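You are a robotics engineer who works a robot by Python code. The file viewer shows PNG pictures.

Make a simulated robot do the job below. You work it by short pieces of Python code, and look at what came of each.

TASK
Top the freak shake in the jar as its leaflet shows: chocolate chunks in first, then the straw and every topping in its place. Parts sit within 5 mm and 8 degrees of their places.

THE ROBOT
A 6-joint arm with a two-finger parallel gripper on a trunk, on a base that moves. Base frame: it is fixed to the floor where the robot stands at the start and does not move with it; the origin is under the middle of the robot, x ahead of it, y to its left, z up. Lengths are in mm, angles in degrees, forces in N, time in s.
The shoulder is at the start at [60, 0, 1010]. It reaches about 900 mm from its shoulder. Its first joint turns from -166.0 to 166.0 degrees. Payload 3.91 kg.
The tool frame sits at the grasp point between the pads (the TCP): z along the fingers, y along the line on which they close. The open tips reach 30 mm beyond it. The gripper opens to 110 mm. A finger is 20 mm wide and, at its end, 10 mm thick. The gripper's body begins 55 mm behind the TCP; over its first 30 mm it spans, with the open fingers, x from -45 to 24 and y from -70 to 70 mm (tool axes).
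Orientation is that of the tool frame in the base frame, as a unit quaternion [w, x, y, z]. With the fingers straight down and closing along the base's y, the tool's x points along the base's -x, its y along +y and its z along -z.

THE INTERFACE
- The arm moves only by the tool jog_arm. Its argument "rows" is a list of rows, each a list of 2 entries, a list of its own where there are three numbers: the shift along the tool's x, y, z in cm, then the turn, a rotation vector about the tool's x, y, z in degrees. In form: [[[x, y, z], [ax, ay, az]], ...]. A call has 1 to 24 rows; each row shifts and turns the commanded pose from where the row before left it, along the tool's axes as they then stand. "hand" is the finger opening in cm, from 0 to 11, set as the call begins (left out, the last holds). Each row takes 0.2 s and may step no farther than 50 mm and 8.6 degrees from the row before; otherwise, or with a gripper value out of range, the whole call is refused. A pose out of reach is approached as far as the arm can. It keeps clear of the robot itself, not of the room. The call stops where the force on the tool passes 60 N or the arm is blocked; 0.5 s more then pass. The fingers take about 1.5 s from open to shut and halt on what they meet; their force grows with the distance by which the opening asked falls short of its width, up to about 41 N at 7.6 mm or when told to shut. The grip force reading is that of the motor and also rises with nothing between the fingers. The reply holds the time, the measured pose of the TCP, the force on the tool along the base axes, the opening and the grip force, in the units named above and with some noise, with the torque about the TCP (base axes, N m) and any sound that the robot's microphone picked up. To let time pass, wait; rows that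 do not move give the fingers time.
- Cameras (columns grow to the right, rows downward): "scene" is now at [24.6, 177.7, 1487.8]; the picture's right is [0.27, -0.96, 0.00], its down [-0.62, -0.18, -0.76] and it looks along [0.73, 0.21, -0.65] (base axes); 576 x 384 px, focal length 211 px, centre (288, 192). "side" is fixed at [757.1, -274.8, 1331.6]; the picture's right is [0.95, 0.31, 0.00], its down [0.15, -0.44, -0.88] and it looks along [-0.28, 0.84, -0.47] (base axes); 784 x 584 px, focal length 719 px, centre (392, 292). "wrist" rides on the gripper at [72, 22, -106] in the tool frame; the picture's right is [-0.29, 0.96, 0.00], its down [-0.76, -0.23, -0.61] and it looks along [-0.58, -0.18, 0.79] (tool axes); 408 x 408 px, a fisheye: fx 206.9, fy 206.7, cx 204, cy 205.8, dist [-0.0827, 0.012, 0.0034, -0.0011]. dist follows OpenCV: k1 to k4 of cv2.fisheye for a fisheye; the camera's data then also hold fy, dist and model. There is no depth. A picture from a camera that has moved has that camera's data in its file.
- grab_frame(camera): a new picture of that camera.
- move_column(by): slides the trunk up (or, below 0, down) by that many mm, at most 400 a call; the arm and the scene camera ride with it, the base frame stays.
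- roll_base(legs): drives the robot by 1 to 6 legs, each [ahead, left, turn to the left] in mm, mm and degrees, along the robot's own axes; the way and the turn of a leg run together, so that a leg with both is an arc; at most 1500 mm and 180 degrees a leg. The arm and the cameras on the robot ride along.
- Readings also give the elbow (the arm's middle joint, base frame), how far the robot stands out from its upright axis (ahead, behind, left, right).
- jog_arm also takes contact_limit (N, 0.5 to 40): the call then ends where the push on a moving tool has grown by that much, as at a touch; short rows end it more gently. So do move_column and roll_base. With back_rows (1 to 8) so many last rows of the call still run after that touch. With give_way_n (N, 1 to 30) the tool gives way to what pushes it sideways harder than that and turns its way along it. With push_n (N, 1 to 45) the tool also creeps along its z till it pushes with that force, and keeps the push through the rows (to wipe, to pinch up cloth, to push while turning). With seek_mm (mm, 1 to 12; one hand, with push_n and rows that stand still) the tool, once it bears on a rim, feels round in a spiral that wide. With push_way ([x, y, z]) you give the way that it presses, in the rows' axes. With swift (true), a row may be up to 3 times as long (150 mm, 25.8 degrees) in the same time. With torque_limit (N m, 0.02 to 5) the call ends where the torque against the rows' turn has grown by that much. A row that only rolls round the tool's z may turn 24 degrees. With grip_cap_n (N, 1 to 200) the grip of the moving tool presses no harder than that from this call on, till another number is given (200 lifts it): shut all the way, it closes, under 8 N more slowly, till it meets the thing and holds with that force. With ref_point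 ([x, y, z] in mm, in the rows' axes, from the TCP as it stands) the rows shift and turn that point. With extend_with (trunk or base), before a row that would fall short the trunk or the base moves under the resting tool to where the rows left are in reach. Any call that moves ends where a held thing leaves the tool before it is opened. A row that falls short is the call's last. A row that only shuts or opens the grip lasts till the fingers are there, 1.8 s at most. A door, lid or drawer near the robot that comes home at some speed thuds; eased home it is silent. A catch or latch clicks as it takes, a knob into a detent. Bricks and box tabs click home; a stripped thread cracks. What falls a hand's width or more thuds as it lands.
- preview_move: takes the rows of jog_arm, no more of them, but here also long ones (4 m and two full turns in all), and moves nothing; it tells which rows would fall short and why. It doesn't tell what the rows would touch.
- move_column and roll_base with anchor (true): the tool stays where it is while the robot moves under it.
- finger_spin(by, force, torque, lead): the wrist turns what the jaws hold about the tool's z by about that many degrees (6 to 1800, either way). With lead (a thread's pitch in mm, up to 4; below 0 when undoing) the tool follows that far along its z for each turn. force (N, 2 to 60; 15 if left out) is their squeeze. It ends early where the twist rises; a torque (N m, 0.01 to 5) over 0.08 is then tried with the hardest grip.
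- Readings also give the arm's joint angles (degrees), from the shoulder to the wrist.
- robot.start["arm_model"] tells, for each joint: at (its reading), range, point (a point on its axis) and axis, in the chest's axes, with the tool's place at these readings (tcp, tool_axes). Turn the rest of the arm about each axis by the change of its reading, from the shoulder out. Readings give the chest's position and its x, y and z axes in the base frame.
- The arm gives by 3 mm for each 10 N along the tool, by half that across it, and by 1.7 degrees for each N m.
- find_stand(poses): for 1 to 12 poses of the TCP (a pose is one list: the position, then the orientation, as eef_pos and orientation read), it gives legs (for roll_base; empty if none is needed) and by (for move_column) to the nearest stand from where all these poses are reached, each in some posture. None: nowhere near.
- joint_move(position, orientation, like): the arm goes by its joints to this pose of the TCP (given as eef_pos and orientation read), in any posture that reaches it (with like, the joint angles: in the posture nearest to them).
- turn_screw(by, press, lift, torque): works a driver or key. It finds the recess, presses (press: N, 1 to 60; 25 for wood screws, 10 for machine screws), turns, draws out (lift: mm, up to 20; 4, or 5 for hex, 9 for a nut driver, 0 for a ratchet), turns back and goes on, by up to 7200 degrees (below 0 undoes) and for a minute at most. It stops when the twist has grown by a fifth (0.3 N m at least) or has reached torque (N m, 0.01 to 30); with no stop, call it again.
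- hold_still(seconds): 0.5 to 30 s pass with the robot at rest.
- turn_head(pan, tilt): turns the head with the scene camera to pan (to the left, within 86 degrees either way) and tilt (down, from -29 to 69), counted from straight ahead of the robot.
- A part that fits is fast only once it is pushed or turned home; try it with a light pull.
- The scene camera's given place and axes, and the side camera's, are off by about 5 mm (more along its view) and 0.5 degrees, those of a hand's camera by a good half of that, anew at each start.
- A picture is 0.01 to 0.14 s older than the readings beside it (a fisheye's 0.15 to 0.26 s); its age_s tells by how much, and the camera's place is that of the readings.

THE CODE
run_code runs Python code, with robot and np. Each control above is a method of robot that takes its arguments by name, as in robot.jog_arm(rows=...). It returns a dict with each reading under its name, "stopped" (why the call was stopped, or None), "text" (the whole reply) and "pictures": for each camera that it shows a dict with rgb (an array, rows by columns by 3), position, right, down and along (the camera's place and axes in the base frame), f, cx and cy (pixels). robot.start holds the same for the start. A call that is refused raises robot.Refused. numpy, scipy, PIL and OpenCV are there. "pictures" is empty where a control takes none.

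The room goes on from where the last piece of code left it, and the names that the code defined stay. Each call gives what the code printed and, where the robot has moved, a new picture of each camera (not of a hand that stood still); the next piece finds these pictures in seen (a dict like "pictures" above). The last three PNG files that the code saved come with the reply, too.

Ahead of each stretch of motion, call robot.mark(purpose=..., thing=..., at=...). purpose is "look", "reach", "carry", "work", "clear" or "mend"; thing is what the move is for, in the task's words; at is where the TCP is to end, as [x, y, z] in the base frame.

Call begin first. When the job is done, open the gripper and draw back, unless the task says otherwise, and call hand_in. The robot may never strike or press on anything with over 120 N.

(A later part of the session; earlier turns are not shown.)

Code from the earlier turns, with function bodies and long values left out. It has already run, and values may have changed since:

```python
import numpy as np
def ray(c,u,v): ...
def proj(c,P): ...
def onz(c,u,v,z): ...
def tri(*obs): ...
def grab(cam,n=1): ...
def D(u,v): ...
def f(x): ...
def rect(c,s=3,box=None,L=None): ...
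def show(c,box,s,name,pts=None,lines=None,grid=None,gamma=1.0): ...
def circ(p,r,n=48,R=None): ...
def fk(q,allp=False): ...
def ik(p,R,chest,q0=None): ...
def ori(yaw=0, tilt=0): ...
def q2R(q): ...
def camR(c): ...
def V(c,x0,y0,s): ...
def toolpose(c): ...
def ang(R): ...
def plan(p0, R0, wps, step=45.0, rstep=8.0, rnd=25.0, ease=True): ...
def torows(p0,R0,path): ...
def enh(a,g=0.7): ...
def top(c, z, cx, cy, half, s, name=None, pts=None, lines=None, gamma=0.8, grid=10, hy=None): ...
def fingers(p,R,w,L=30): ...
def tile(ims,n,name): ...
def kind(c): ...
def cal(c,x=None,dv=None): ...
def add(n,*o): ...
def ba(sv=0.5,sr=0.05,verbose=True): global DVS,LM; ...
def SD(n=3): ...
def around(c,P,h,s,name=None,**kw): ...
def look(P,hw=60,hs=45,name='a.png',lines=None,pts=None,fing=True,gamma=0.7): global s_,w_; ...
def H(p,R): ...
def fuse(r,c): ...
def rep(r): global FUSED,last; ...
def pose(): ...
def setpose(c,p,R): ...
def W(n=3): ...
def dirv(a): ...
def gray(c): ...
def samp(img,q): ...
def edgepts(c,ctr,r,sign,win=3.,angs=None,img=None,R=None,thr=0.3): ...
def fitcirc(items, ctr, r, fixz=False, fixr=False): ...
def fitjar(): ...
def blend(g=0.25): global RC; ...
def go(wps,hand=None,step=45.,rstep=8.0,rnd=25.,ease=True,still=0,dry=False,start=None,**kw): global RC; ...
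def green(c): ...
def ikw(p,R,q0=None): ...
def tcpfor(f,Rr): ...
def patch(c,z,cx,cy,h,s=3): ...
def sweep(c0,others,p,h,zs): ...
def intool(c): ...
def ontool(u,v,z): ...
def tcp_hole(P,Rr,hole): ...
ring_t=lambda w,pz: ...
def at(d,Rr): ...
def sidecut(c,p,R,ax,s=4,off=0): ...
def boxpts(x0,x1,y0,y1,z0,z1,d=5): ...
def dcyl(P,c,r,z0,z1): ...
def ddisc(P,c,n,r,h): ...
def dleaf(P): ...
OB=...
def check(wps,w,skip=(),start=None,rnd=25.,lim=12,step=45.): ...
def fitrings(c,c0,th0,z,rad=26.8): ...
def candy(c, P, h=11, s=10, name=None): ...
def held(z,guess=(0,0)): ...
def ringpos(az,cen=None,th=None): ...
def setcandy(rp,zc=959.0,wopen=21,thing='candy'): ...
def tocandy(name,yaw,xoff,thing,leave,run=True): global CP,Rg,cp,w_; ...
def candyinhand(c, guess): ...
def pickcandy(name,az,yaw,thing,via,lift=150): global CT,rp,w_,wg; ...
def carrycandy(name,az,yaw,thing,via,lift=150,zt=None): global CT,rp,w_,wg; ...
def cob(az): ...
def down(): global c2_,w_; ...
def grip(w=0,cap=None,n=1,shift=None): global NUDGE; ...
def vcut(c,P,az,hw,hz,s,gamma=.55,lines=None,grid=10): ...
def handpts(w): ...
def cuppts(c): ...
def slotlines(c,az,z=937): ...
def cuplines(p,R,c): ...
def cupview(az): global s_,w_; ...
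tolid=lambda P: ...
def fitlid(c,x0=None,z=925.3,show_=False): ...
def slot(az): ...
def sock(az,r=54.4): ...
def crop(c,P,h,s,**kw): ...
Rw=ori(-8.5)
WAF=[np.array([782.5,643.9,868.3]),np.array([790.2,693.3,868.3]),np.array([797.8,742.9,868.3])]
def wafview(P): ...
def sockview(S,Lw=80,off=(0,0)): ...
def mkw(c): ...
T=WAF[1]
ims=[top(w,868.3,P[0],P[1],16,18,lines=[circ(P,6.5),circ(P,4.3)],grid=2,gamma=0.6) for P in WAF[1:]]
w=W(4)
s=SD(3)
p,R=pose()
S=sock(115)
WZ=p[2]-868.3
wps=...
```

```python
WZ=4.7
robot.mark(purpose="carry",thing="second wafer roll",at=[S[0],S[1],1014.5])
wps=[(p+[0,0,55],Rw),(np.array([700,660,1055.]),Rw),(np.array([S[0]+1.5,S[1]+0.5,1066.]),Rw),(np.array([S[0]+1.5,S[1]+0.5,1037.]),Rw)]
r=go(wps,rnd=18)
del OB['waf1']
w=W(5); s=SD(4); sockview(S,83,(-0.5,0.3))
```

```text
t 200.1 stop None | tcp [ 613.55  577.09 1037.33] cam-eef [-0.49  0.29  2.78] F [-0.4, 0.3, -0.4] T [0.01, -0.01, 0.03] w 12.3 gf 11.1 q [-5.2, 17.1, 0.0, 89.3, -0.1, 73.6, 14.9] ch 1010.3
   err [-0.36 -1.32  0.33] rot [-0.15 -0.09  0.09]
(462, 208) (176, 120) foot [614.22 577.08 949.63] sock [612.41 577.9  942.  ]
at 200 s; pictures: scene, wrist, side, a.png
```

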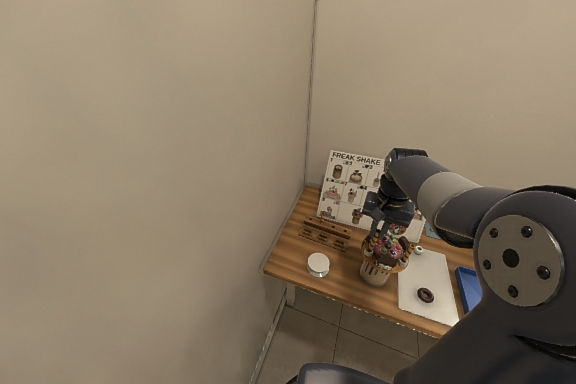

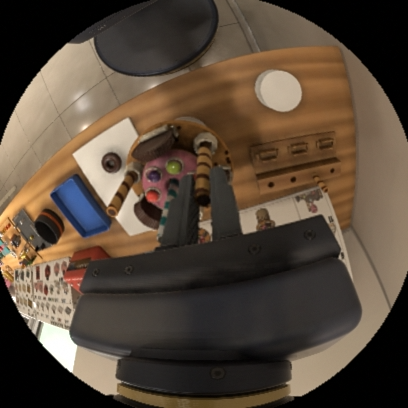

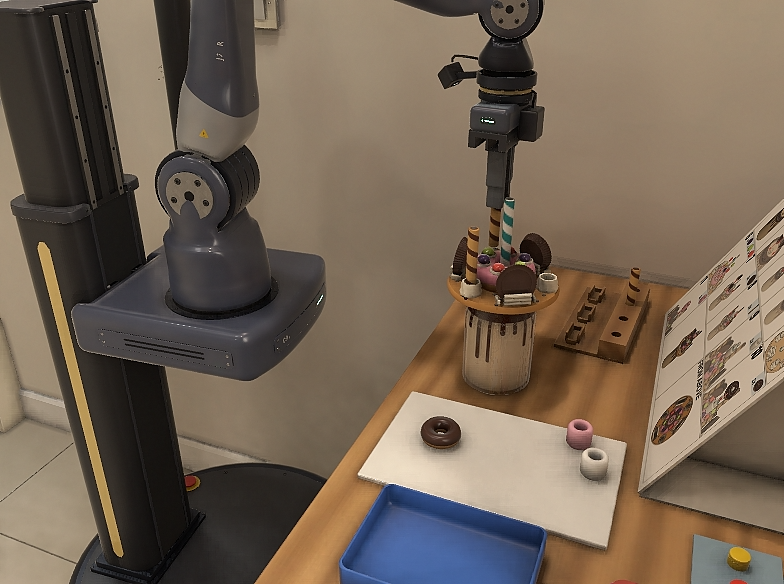

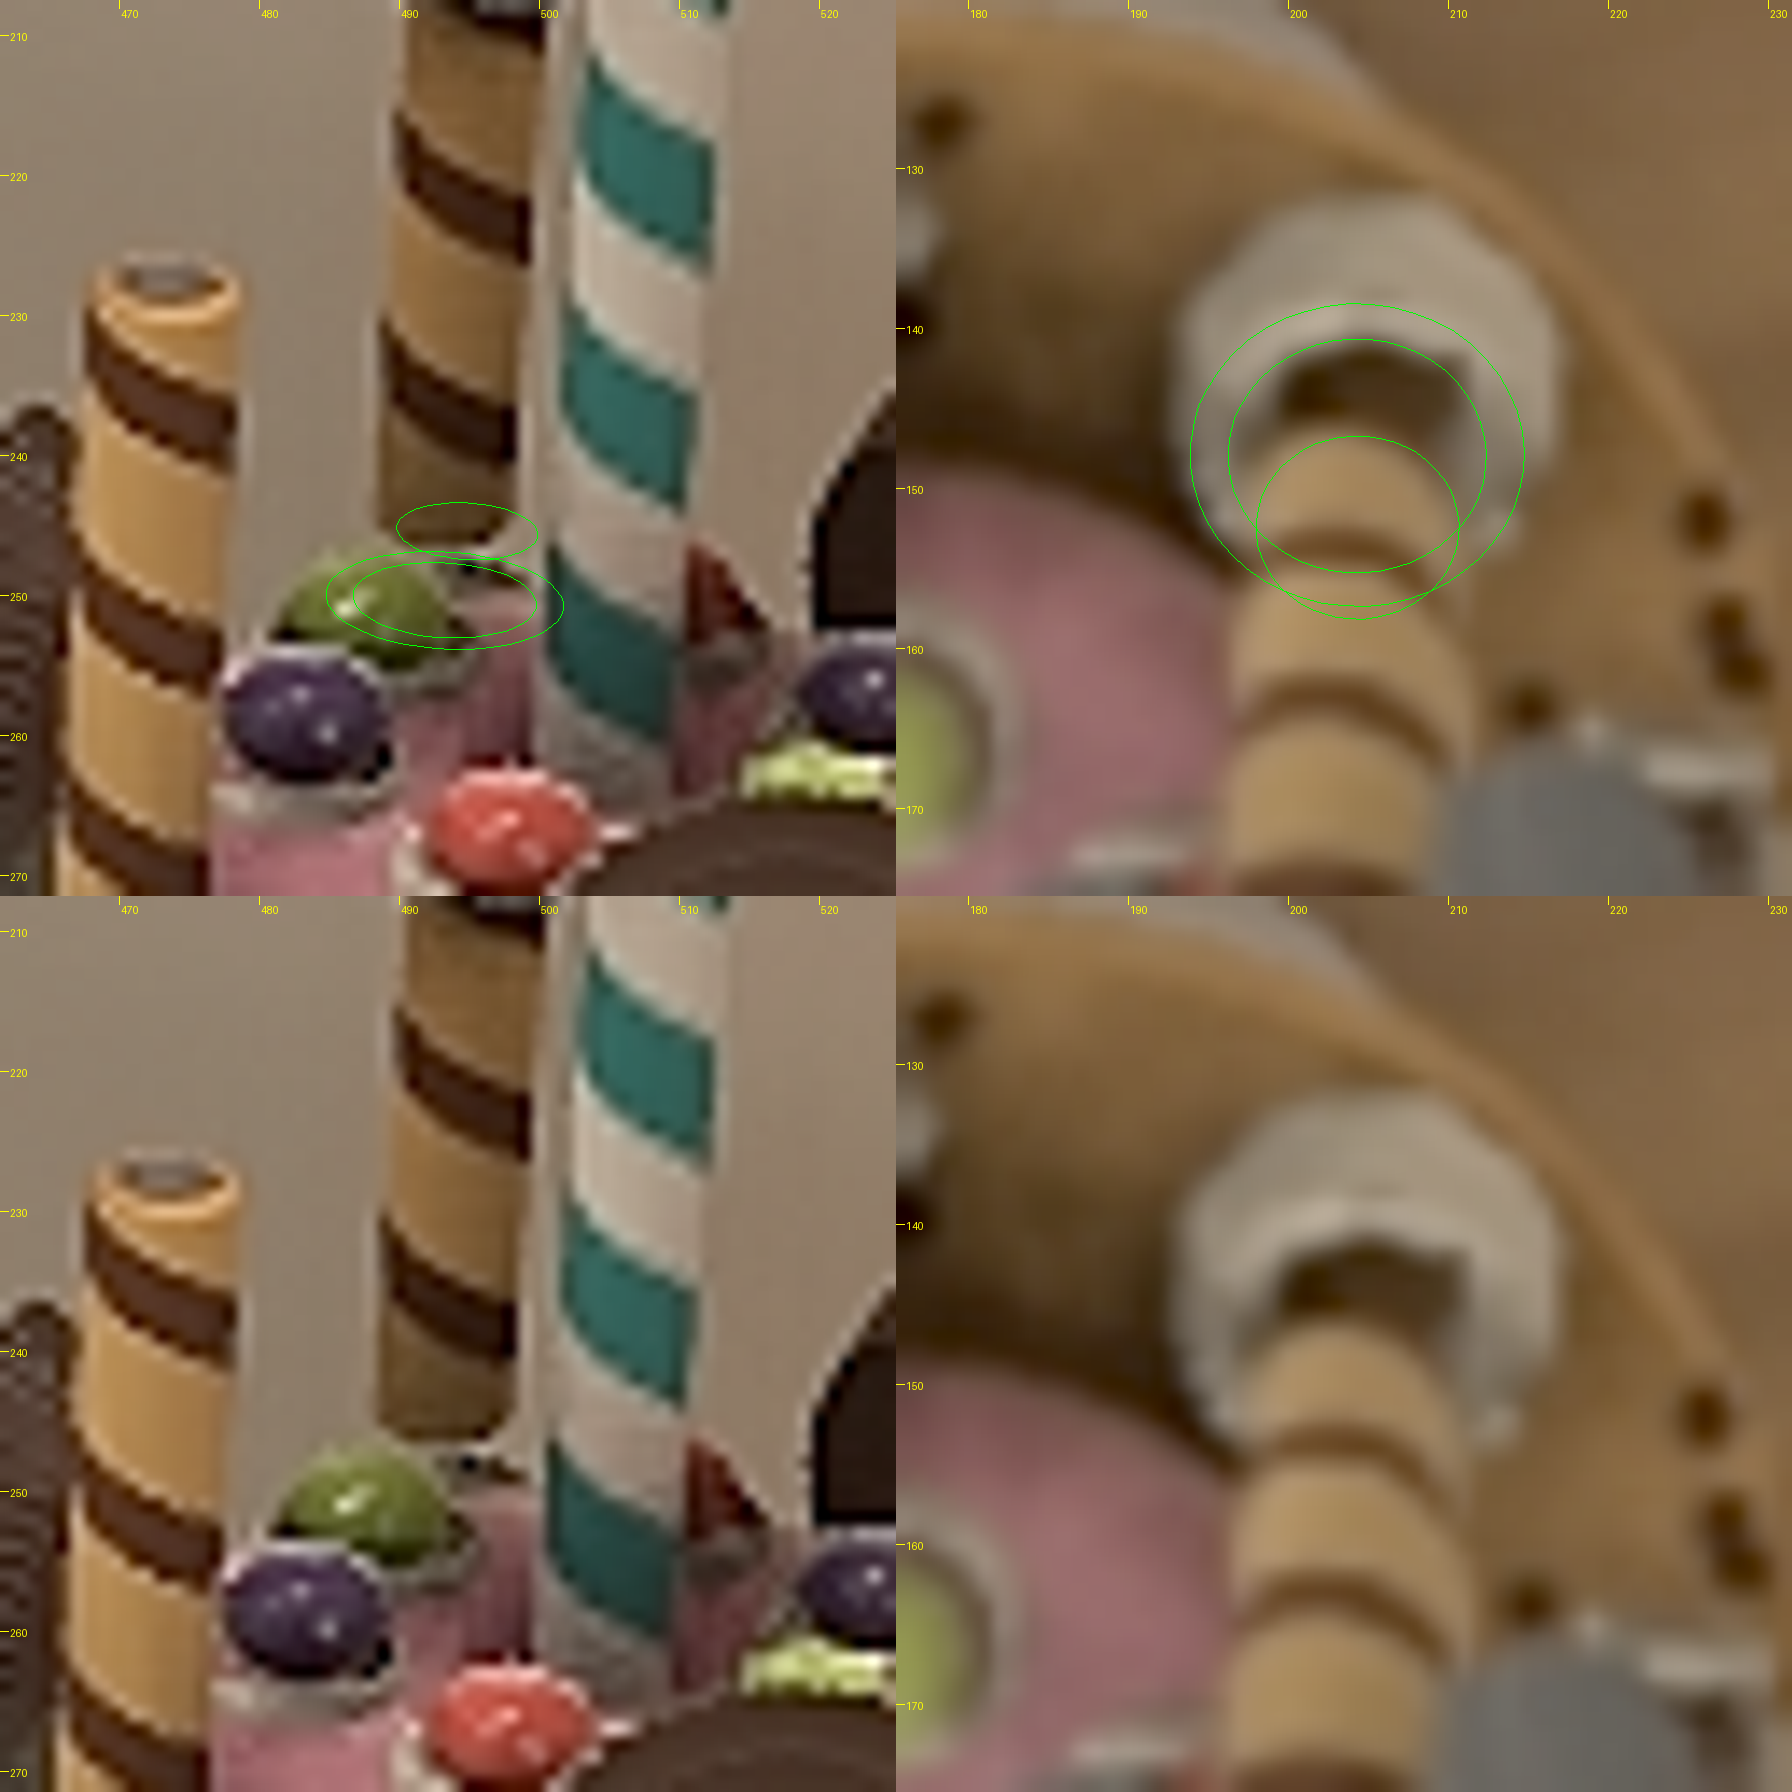

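```python
p,R=pose()
r=go([(np.array([p[0]-0.1,p[1]+1.1,p[2]-7]),Rw)],step=5)
w=W(5); s=SD(4); sockview(S,82.3,(0.4,-0.3))
```

```text
t 200.9 stop None | tcp [ 613.22  579.04 1030.71] cam-eef [1.06 0.14 1.37] F [-0.1, -0.6, 0.2] T [0.03, -0.02, 0.01] w 12.2 gf 11.5 q [-5.4, 17.6, 0.0, 89.9, -0.1, 72.5, 15.1] ch 1010.3
   err [-0.23  0.86  0.38] rot [-0.2   0.02  0.11]
(462, 208) (175, 124) foot [612.75 578.5  943.71] sock [612.41 577.9  942.  ]
at 201 s; pictures: scene, wrist, side, a.png
```

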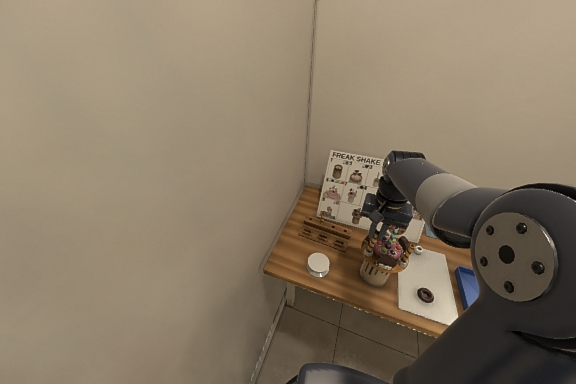

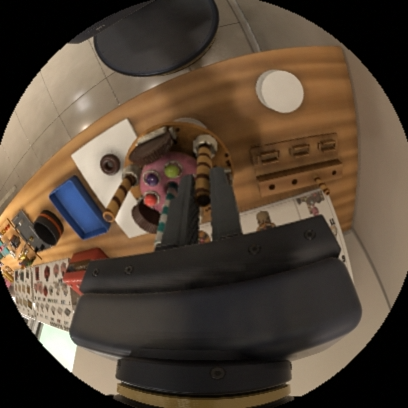

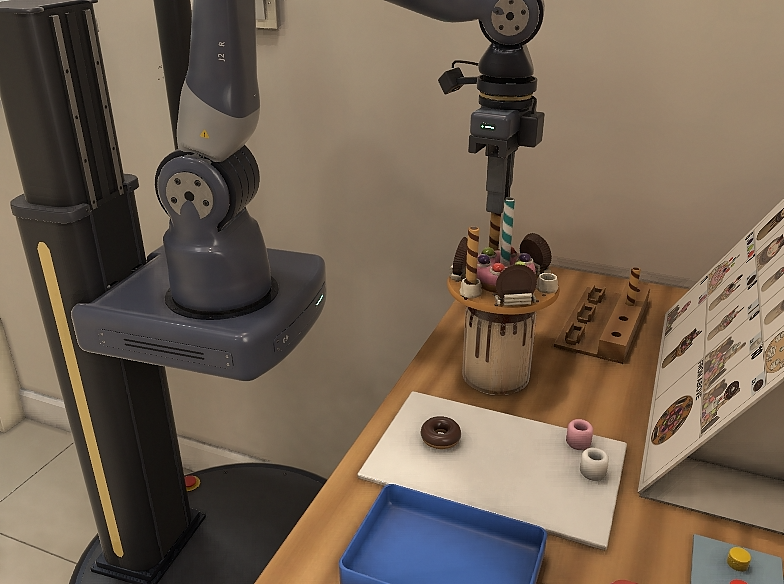

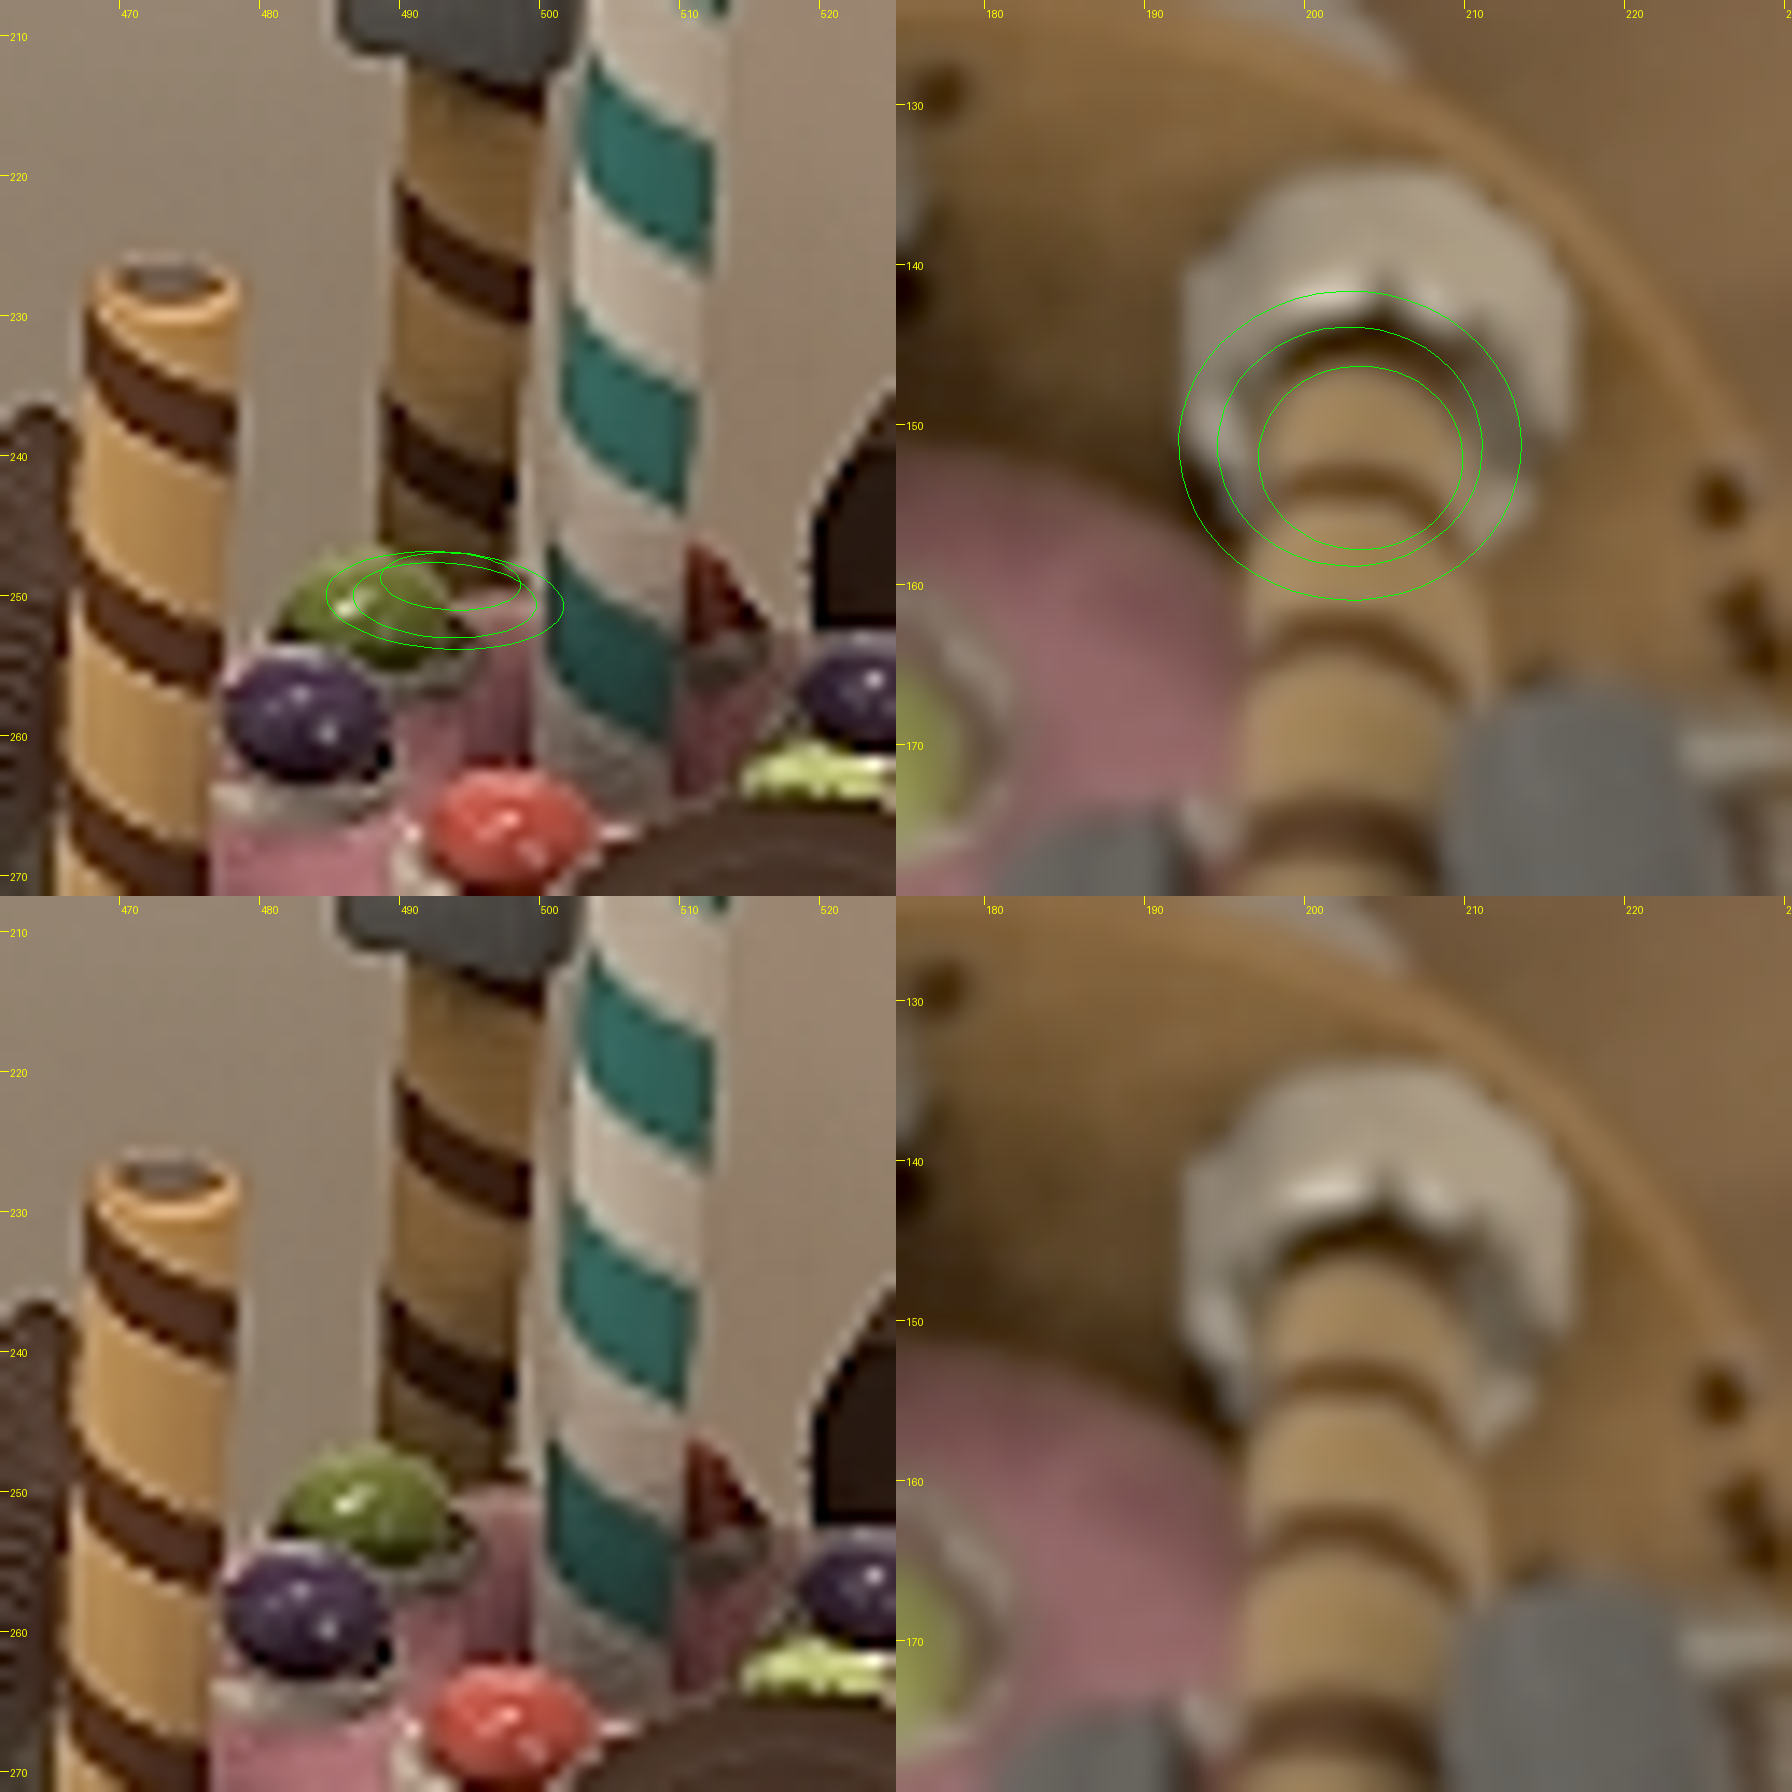

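```python
p,R=pose()
r=go([(np.array([p[0]+0.1,p[1]+0.3,p[2]-3]),Rw),(np.array([p[0]+0.1,p[1]+0.3,p[2]-17.3]),Rw)],step=2.3,rnd=0,ease=False,contact_limit=2.0)
w=W(4); s=SD(3); sockview(S,82.3,(0.4,-0.3))
```

```text
t 203.3 stop stopped in row 8: the force on the tool changed by as much as was asked; the commanded pose now lies on the row's line, as far along as the tool got | tcp [ 613.05  579.39 1013.72] cam-eef [-0.15 -1.35  0.72] F [-0.3, 0.5, 0.3] T [0.01, 0.0, 0.0] w 12.2 gf 10.6 q [-5.5, 18.7, 0.0, 91.7, -0.1, 69.5, 15.2] ch 1010.3
["stopped in row 8: the force on the tool changed by as much as was asked; the commanded pose now lies on the row's line, as far along as the tool got"]
   err [-0.27  0.05  0.3 ] rot [-0.16 -0.04  0.09]
(462, 208) (174, 130) foot [612.67 578.92 926.72] sock [612.41 577.9  942.  ]
at 203 s; pictures: scene, wrist, side, a.png
```

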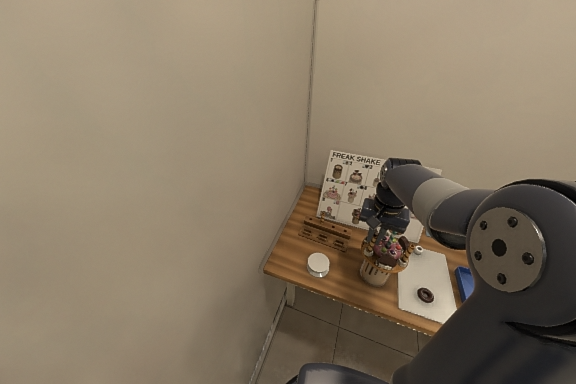

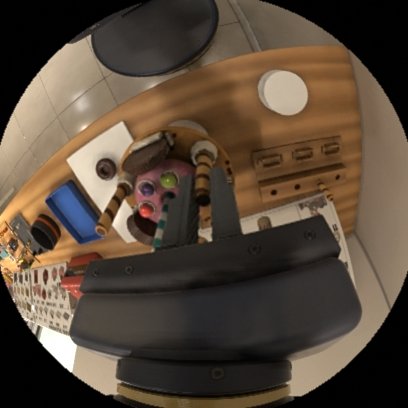

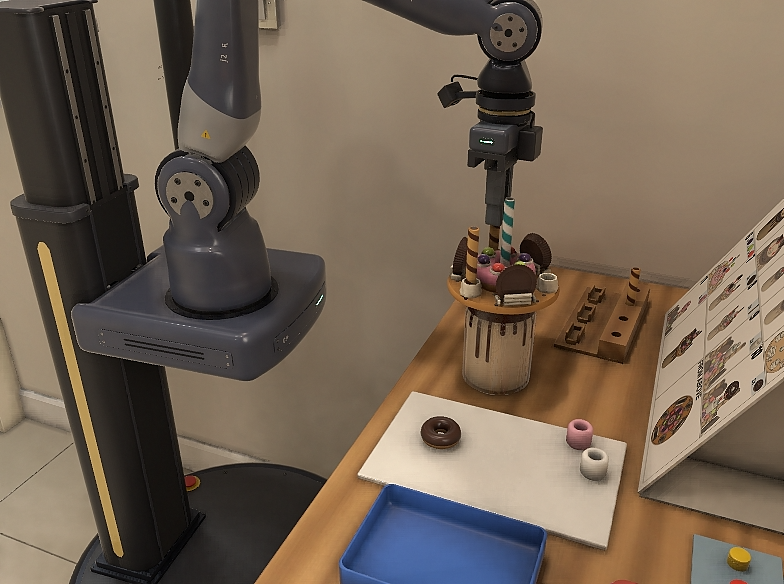

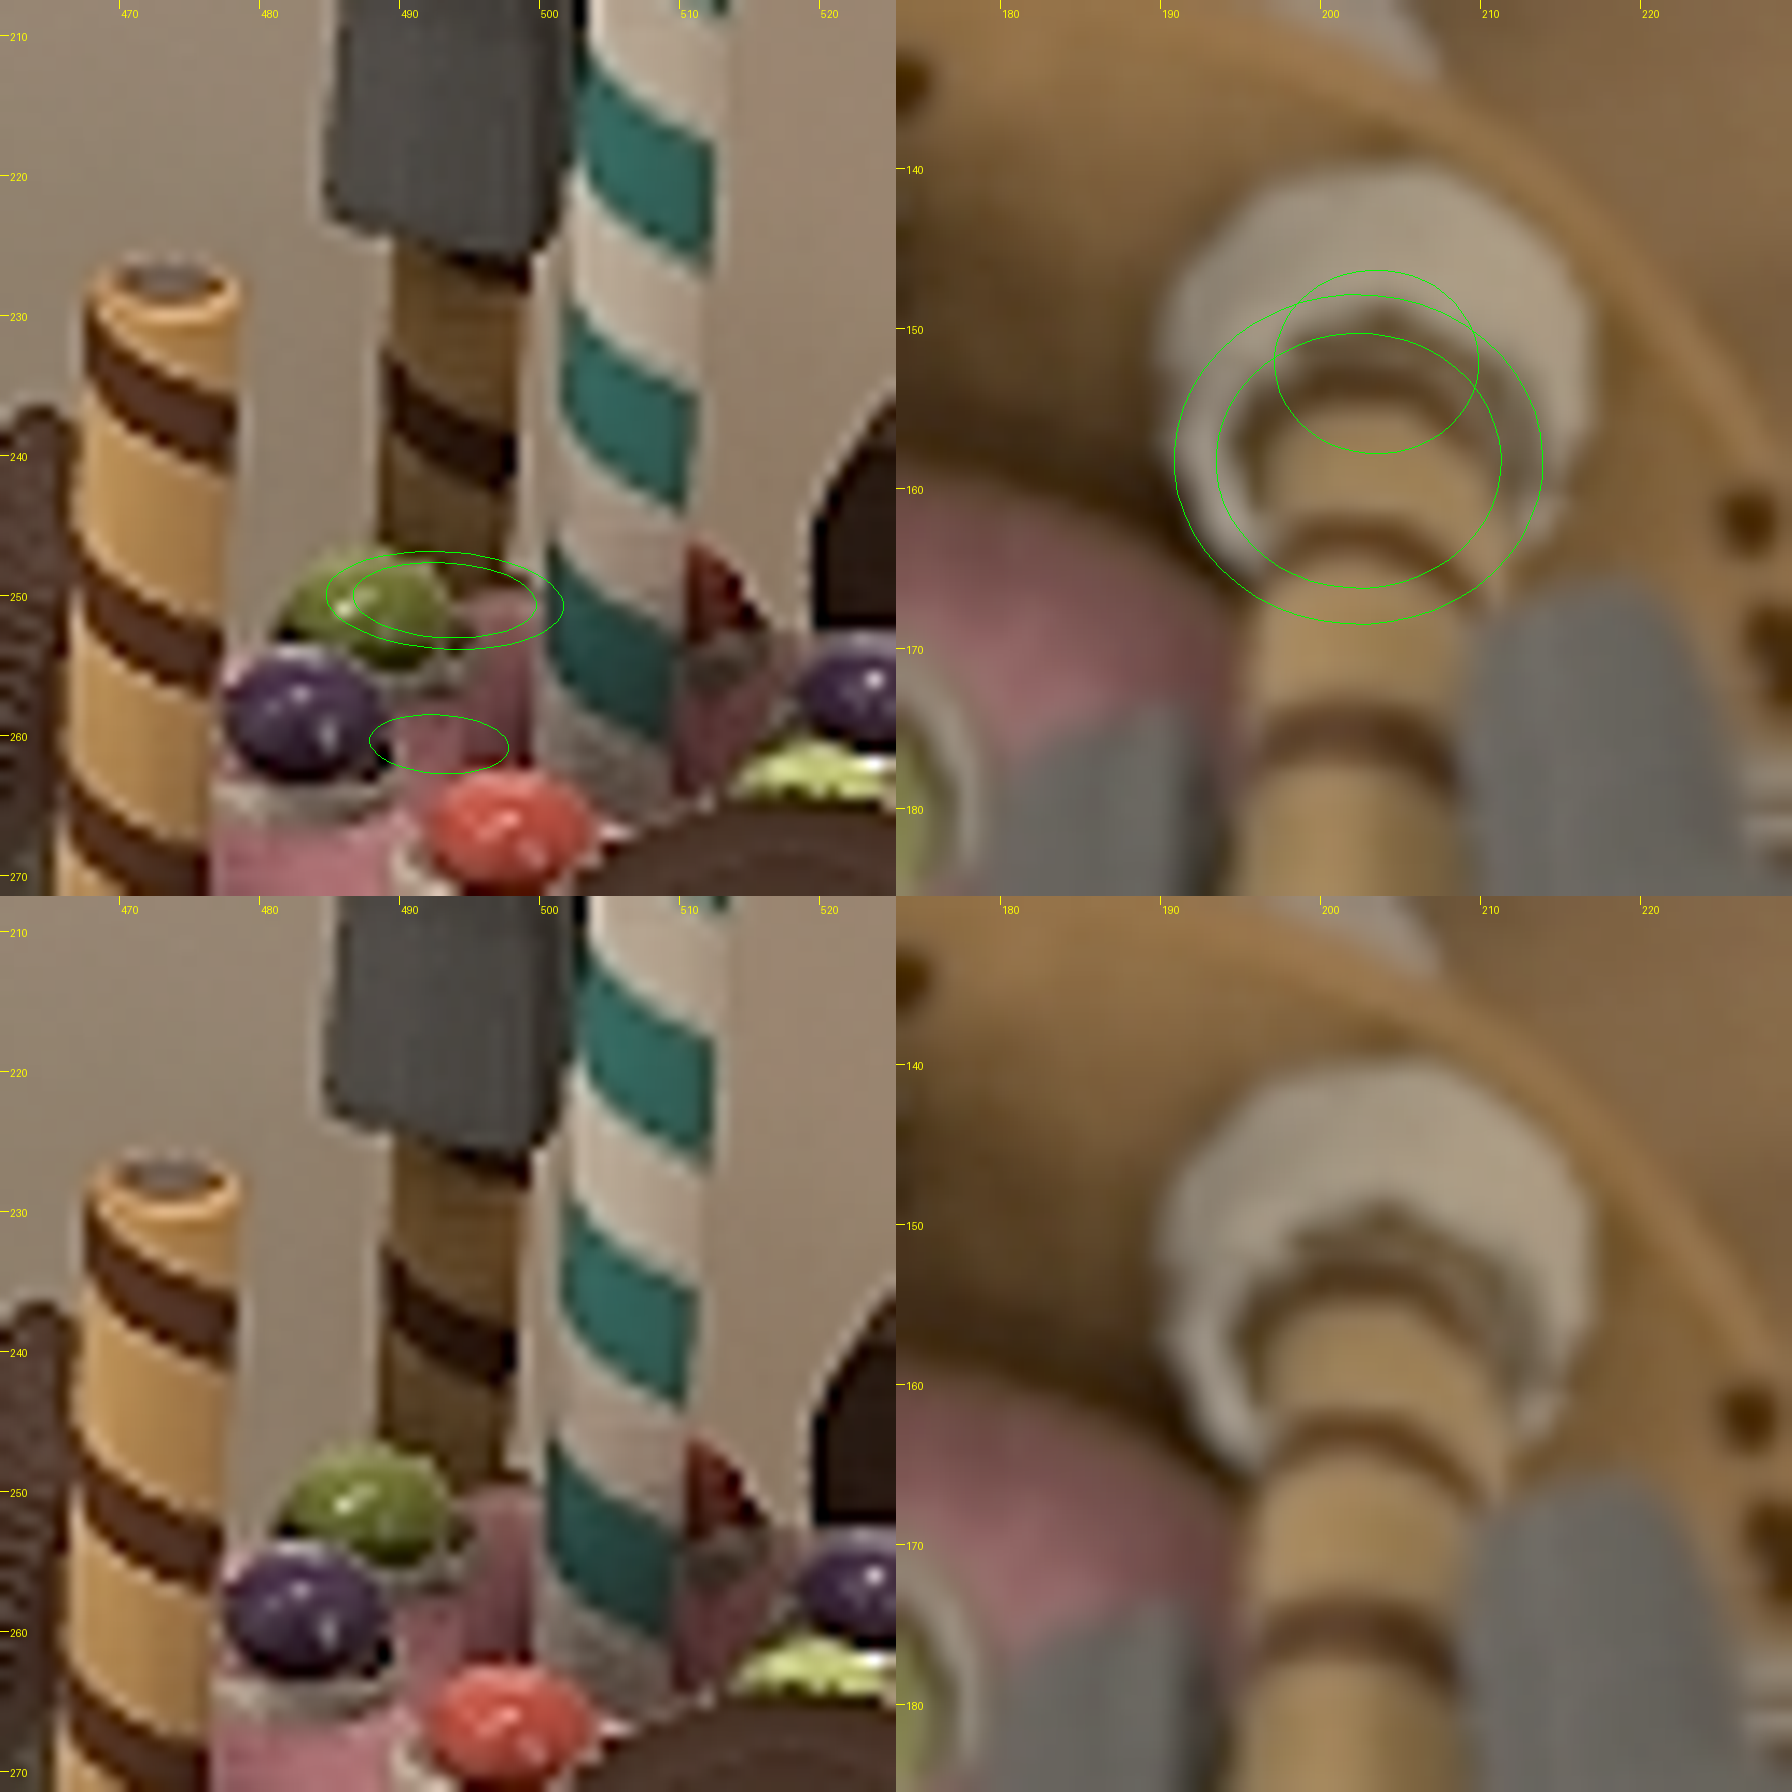

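```python
p,R=pose()
robot.mark(purpose="clear",thing="second wafer roll",at=[p[0],p[1],1055])
r=grip(27); HELD=None
OB['w115']=mkw(S)
p,R=pose()
T=WAF[2]=np.array([798.1,743.1,868.3])
wps=[(np.array([p[0],p[1],1062.]),Rw),(np.array([700,670,1045.]),Rw),(np.array([T[0]-2,T[1]-2.5,945.]),Rw),(np.array([T[0]-0.7,T[1]-1.2,906.]),Rw)]
c=check(wps,27,skip=('waf2',),rnd=18,lim=20)
if all(v[0]>10 or k[1]=='w115' for k,v in c.items()):
    robot.mark(purpose="reach",thing="third wafer roll",at=[T[0],T[1],873])
    r=go(wps,rnd=18)
    w=W(4); s=SD(3)
    ims=[top(w,868.3,T[0],T[1],16,18,lines=[circ(T,6.5),circ(T,4.3)],grid=2,gamma=0.6)]
    ims.append(around(s,np.array([635.5,528,975.]),72,4))
    tile(ims,2,'a.png')
```

```text
t 203.9 stop None | tcp [ 613.29  579.98 1015.01] cam-eef [ 0.96 -0.74 -0.64] F [-0.8, -0.1, -0.1] T [0.0, -0.03, 0.02] w 27.2 gf 0.1 q [-5.6, 18.8, 0.0, 91.5, -0.1, 69.7, 15.3] ch 1010.3
['mean force: [-0.18, 0.06, 0.21]']
clearance {('fing', 'straw'): (18.9, 0.0), ('fing', 'w115'): (3.3, 0.0)} rows 10
t 206.4 stop None | tcp [798.78 743.27 905.66] cam-eef [0.95 0.22 0.88] F [0.4, -0.3, -0.4] T [0.01, -0.02, 0.0] w 27.2 gf 0.1 q [-18.7, 58.3, 0.0, 46.5, 0.2, 75.0, 28.3] ch 1009.7
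   err [ 1.38  1.37 -0.34] rot [ 0.17 -0.03  0.03]
at 206 s; pictures: scene, wrist, side, a.png
```

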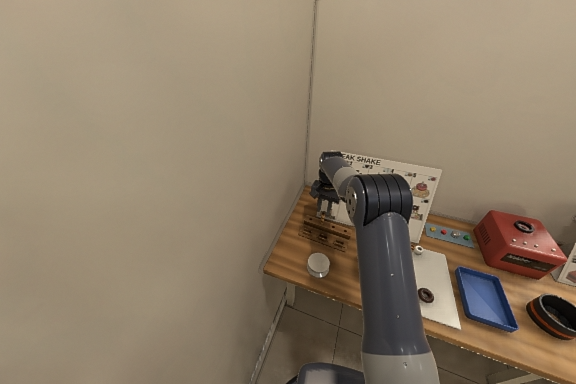

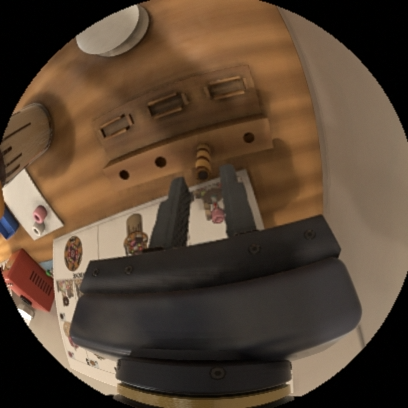

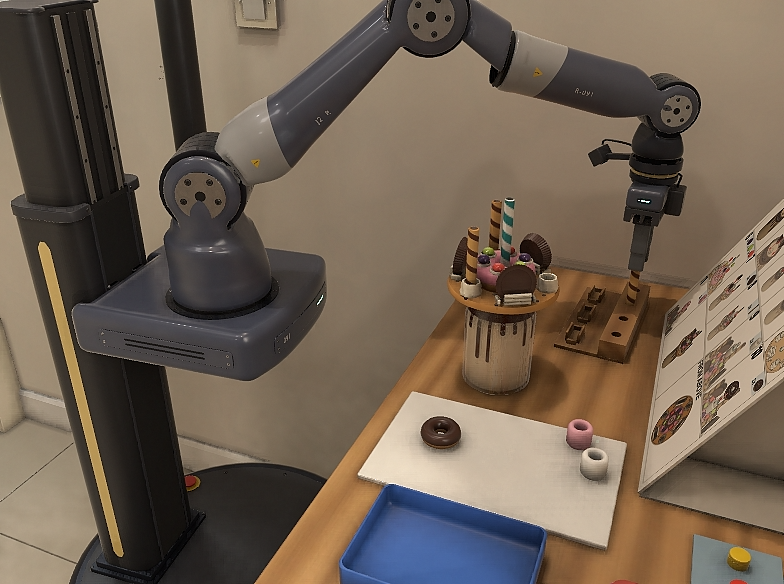

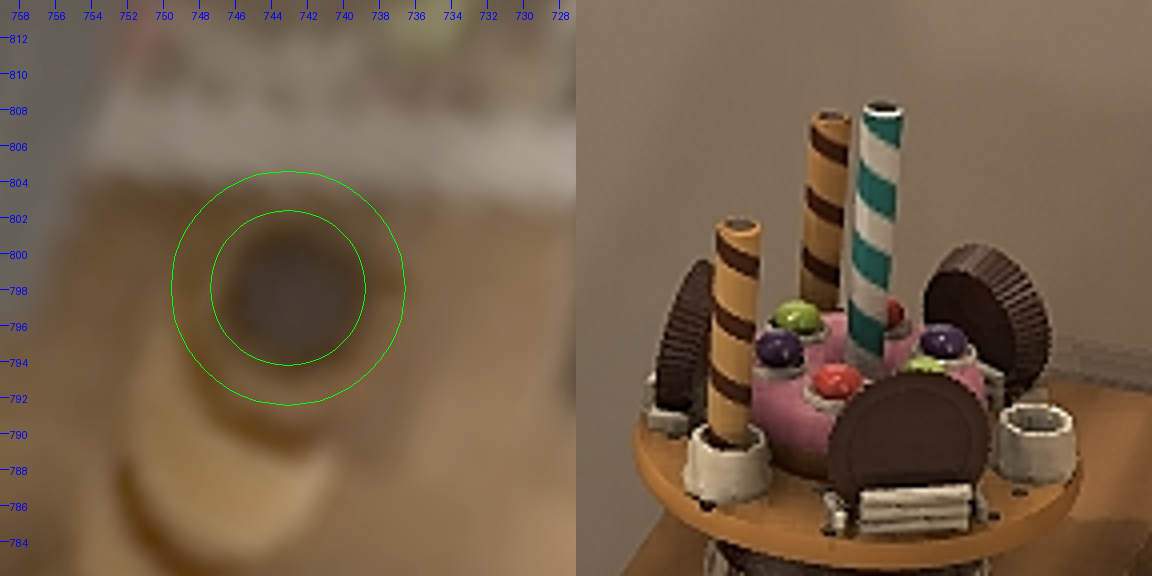

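```python
p,R=pose()
r=go([(np.array([p[0]-0.7,p[1]-0.4,895.]),Rw),(np.array([p[0]-0.7,p[1]-0.4,873.]),Rw)],rnd=5)
p,R=pose(); rel=R.T@(np.array([797.6,742.6,868.3])-p); print(rel)
if abs(rel[1])<2.2 and abs(rel[0])<3:
    r=grip(0,cap=9)
w=W(4); s=SD(3); wafview(WAF[2])
p,R=pose()
S=sock(-5)
WZ=p[2]-868.3
HELD=np.array([[6.5*np.cos(a),6.5*np.sin(a),z] for z in np.linspace(WZ,WZ+83,10) for a in np.arange(8)*np.pi/4])
wps=[(p+[0,0,55],Rw),(np.array([745,610,1045.]),Rw),(np.array([S[0]+1,S[1]+1.5,1060.]),Rw),(np.array([S[0]+1,S[1]+1.5,1037.]),Rw)]
c=check(wps,13,skip=('waf2',),rnd=15,lim=25)
```

```text
t 207.5 stop None | tcp [797.13 741.14 871.89] cam-eef [-1.24  0.81  1.3 ] F [-0.3, -0.6, 0.3] T [0.0, 0.01, 0.01] w 27.2 gf 0.0 q [-18.5, 60.4, 0.0, 48.5, 0.2, 70.9, 28.2] ch 1009.6
   err [-0.96 -1.72 -1.11] rot [ 0.24 -0.02 -0.01]
[-0.25  1.49  3.6 ]
t 209.4 stop None | tcp [796.35 741.92 871.4 ] cam-eef [ 1.5  -1.26 -0.33] F [0.7, 0.1, 0.0] T [0.06, -0.01, 0.02] w 12.1 gf 11.6 q [-18.6, 60.5, 0.0, 48.5, 0.1, 70.8, 28.3] ch 1009.6
['mean force: [0.24, 0.34, -0.01]']
(595, 240) (166, 154) rel [-1.56  1.42  3.1 ]
clearance {('fing', 'tray'): (2.3, 0.0), ('fing', 's55'): (19.7, 0.8), ('fing', 'donut'): (9.7, 0.98), ('fing', 'lid'): (8.9, 0.98), ('fing', 'k-5'): (8.9, 0.98), ('fing', 'c25'): (21.4, 0.95), ('fing', 'c325'): (23.2, 0.95)} rows 10
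at 209 s; pictures: scene, wrist, side, a.png
```

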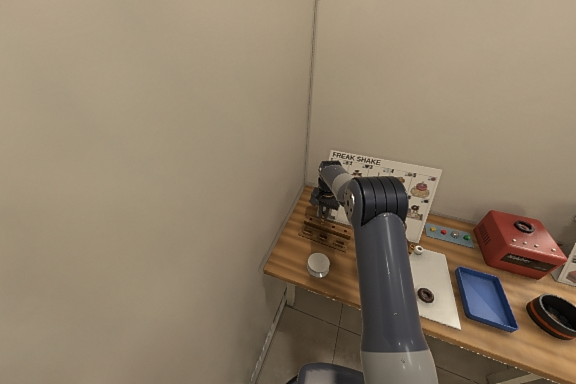

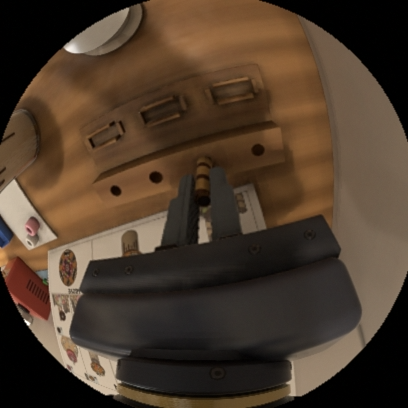

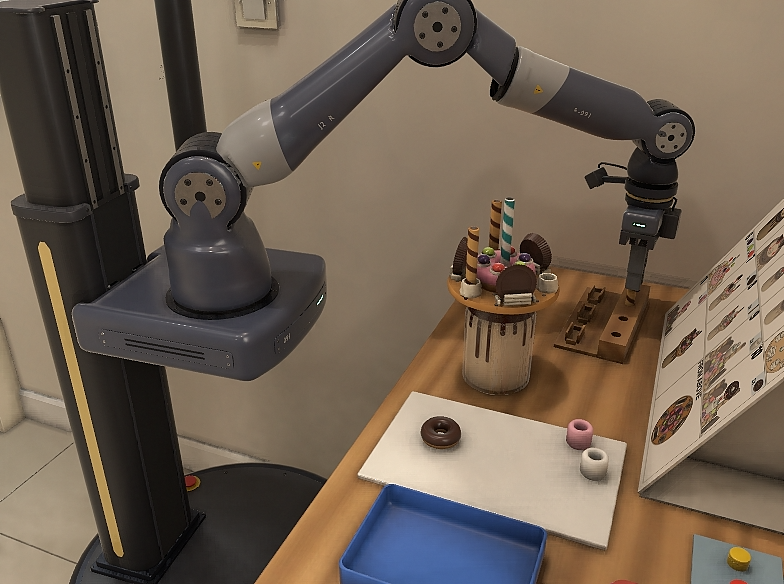

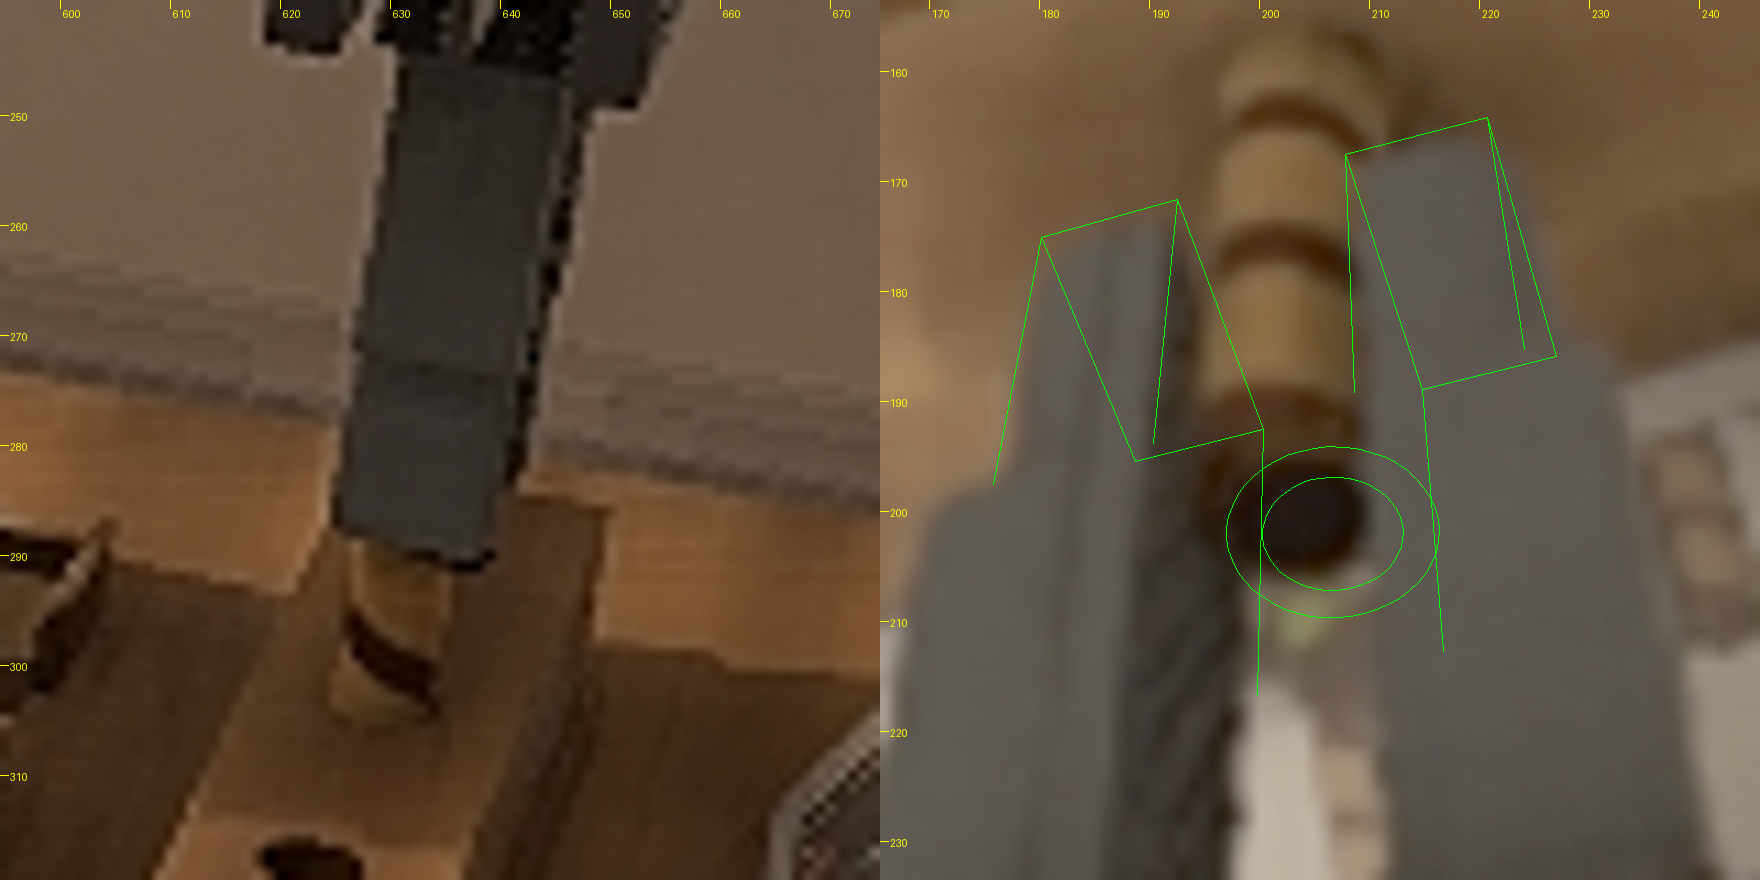

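```python
WZ=3.8
robot.mark(purpose="carry",thing="third wafer roll",at=[S[0],S[1],1013.5])
wps=[(p+[0,0,55],Rw),(np.array([745,610,1045.]),Rw),(np.array([S[0]+1,S[1]+2,1060.]),Rw),(np.array([S[0]+1,S[1]+2,1035.5]),Rw)]
r=go(wps,rnd=15)
del OB['waf2']
w=W(5); s=SD(4); sockview(S,83,(0,0))
```

```text
t 212.4 stop None | tcp [ 690.25  525.21 1037.38] cam-eef [-0.49  0.05 -0.39] F [0.1, -0.1, 0.1] T [0.02, 0.05, 0.0] w 12.1 gf 11.5 q [2.3, 28.1, 0.0, 74.5, 0.1, 77.4, 7.4] ch 1009.6
   err [-0.34 -0.64  1.88] rot [ 0.05 -0.   -0.08]
(516, 233) (174, 121) foot [690.26 525.28 950.58] sock [689.59 523.86 942.  ]
at 212 s; pictures: scene, wrist, side, a.png
```

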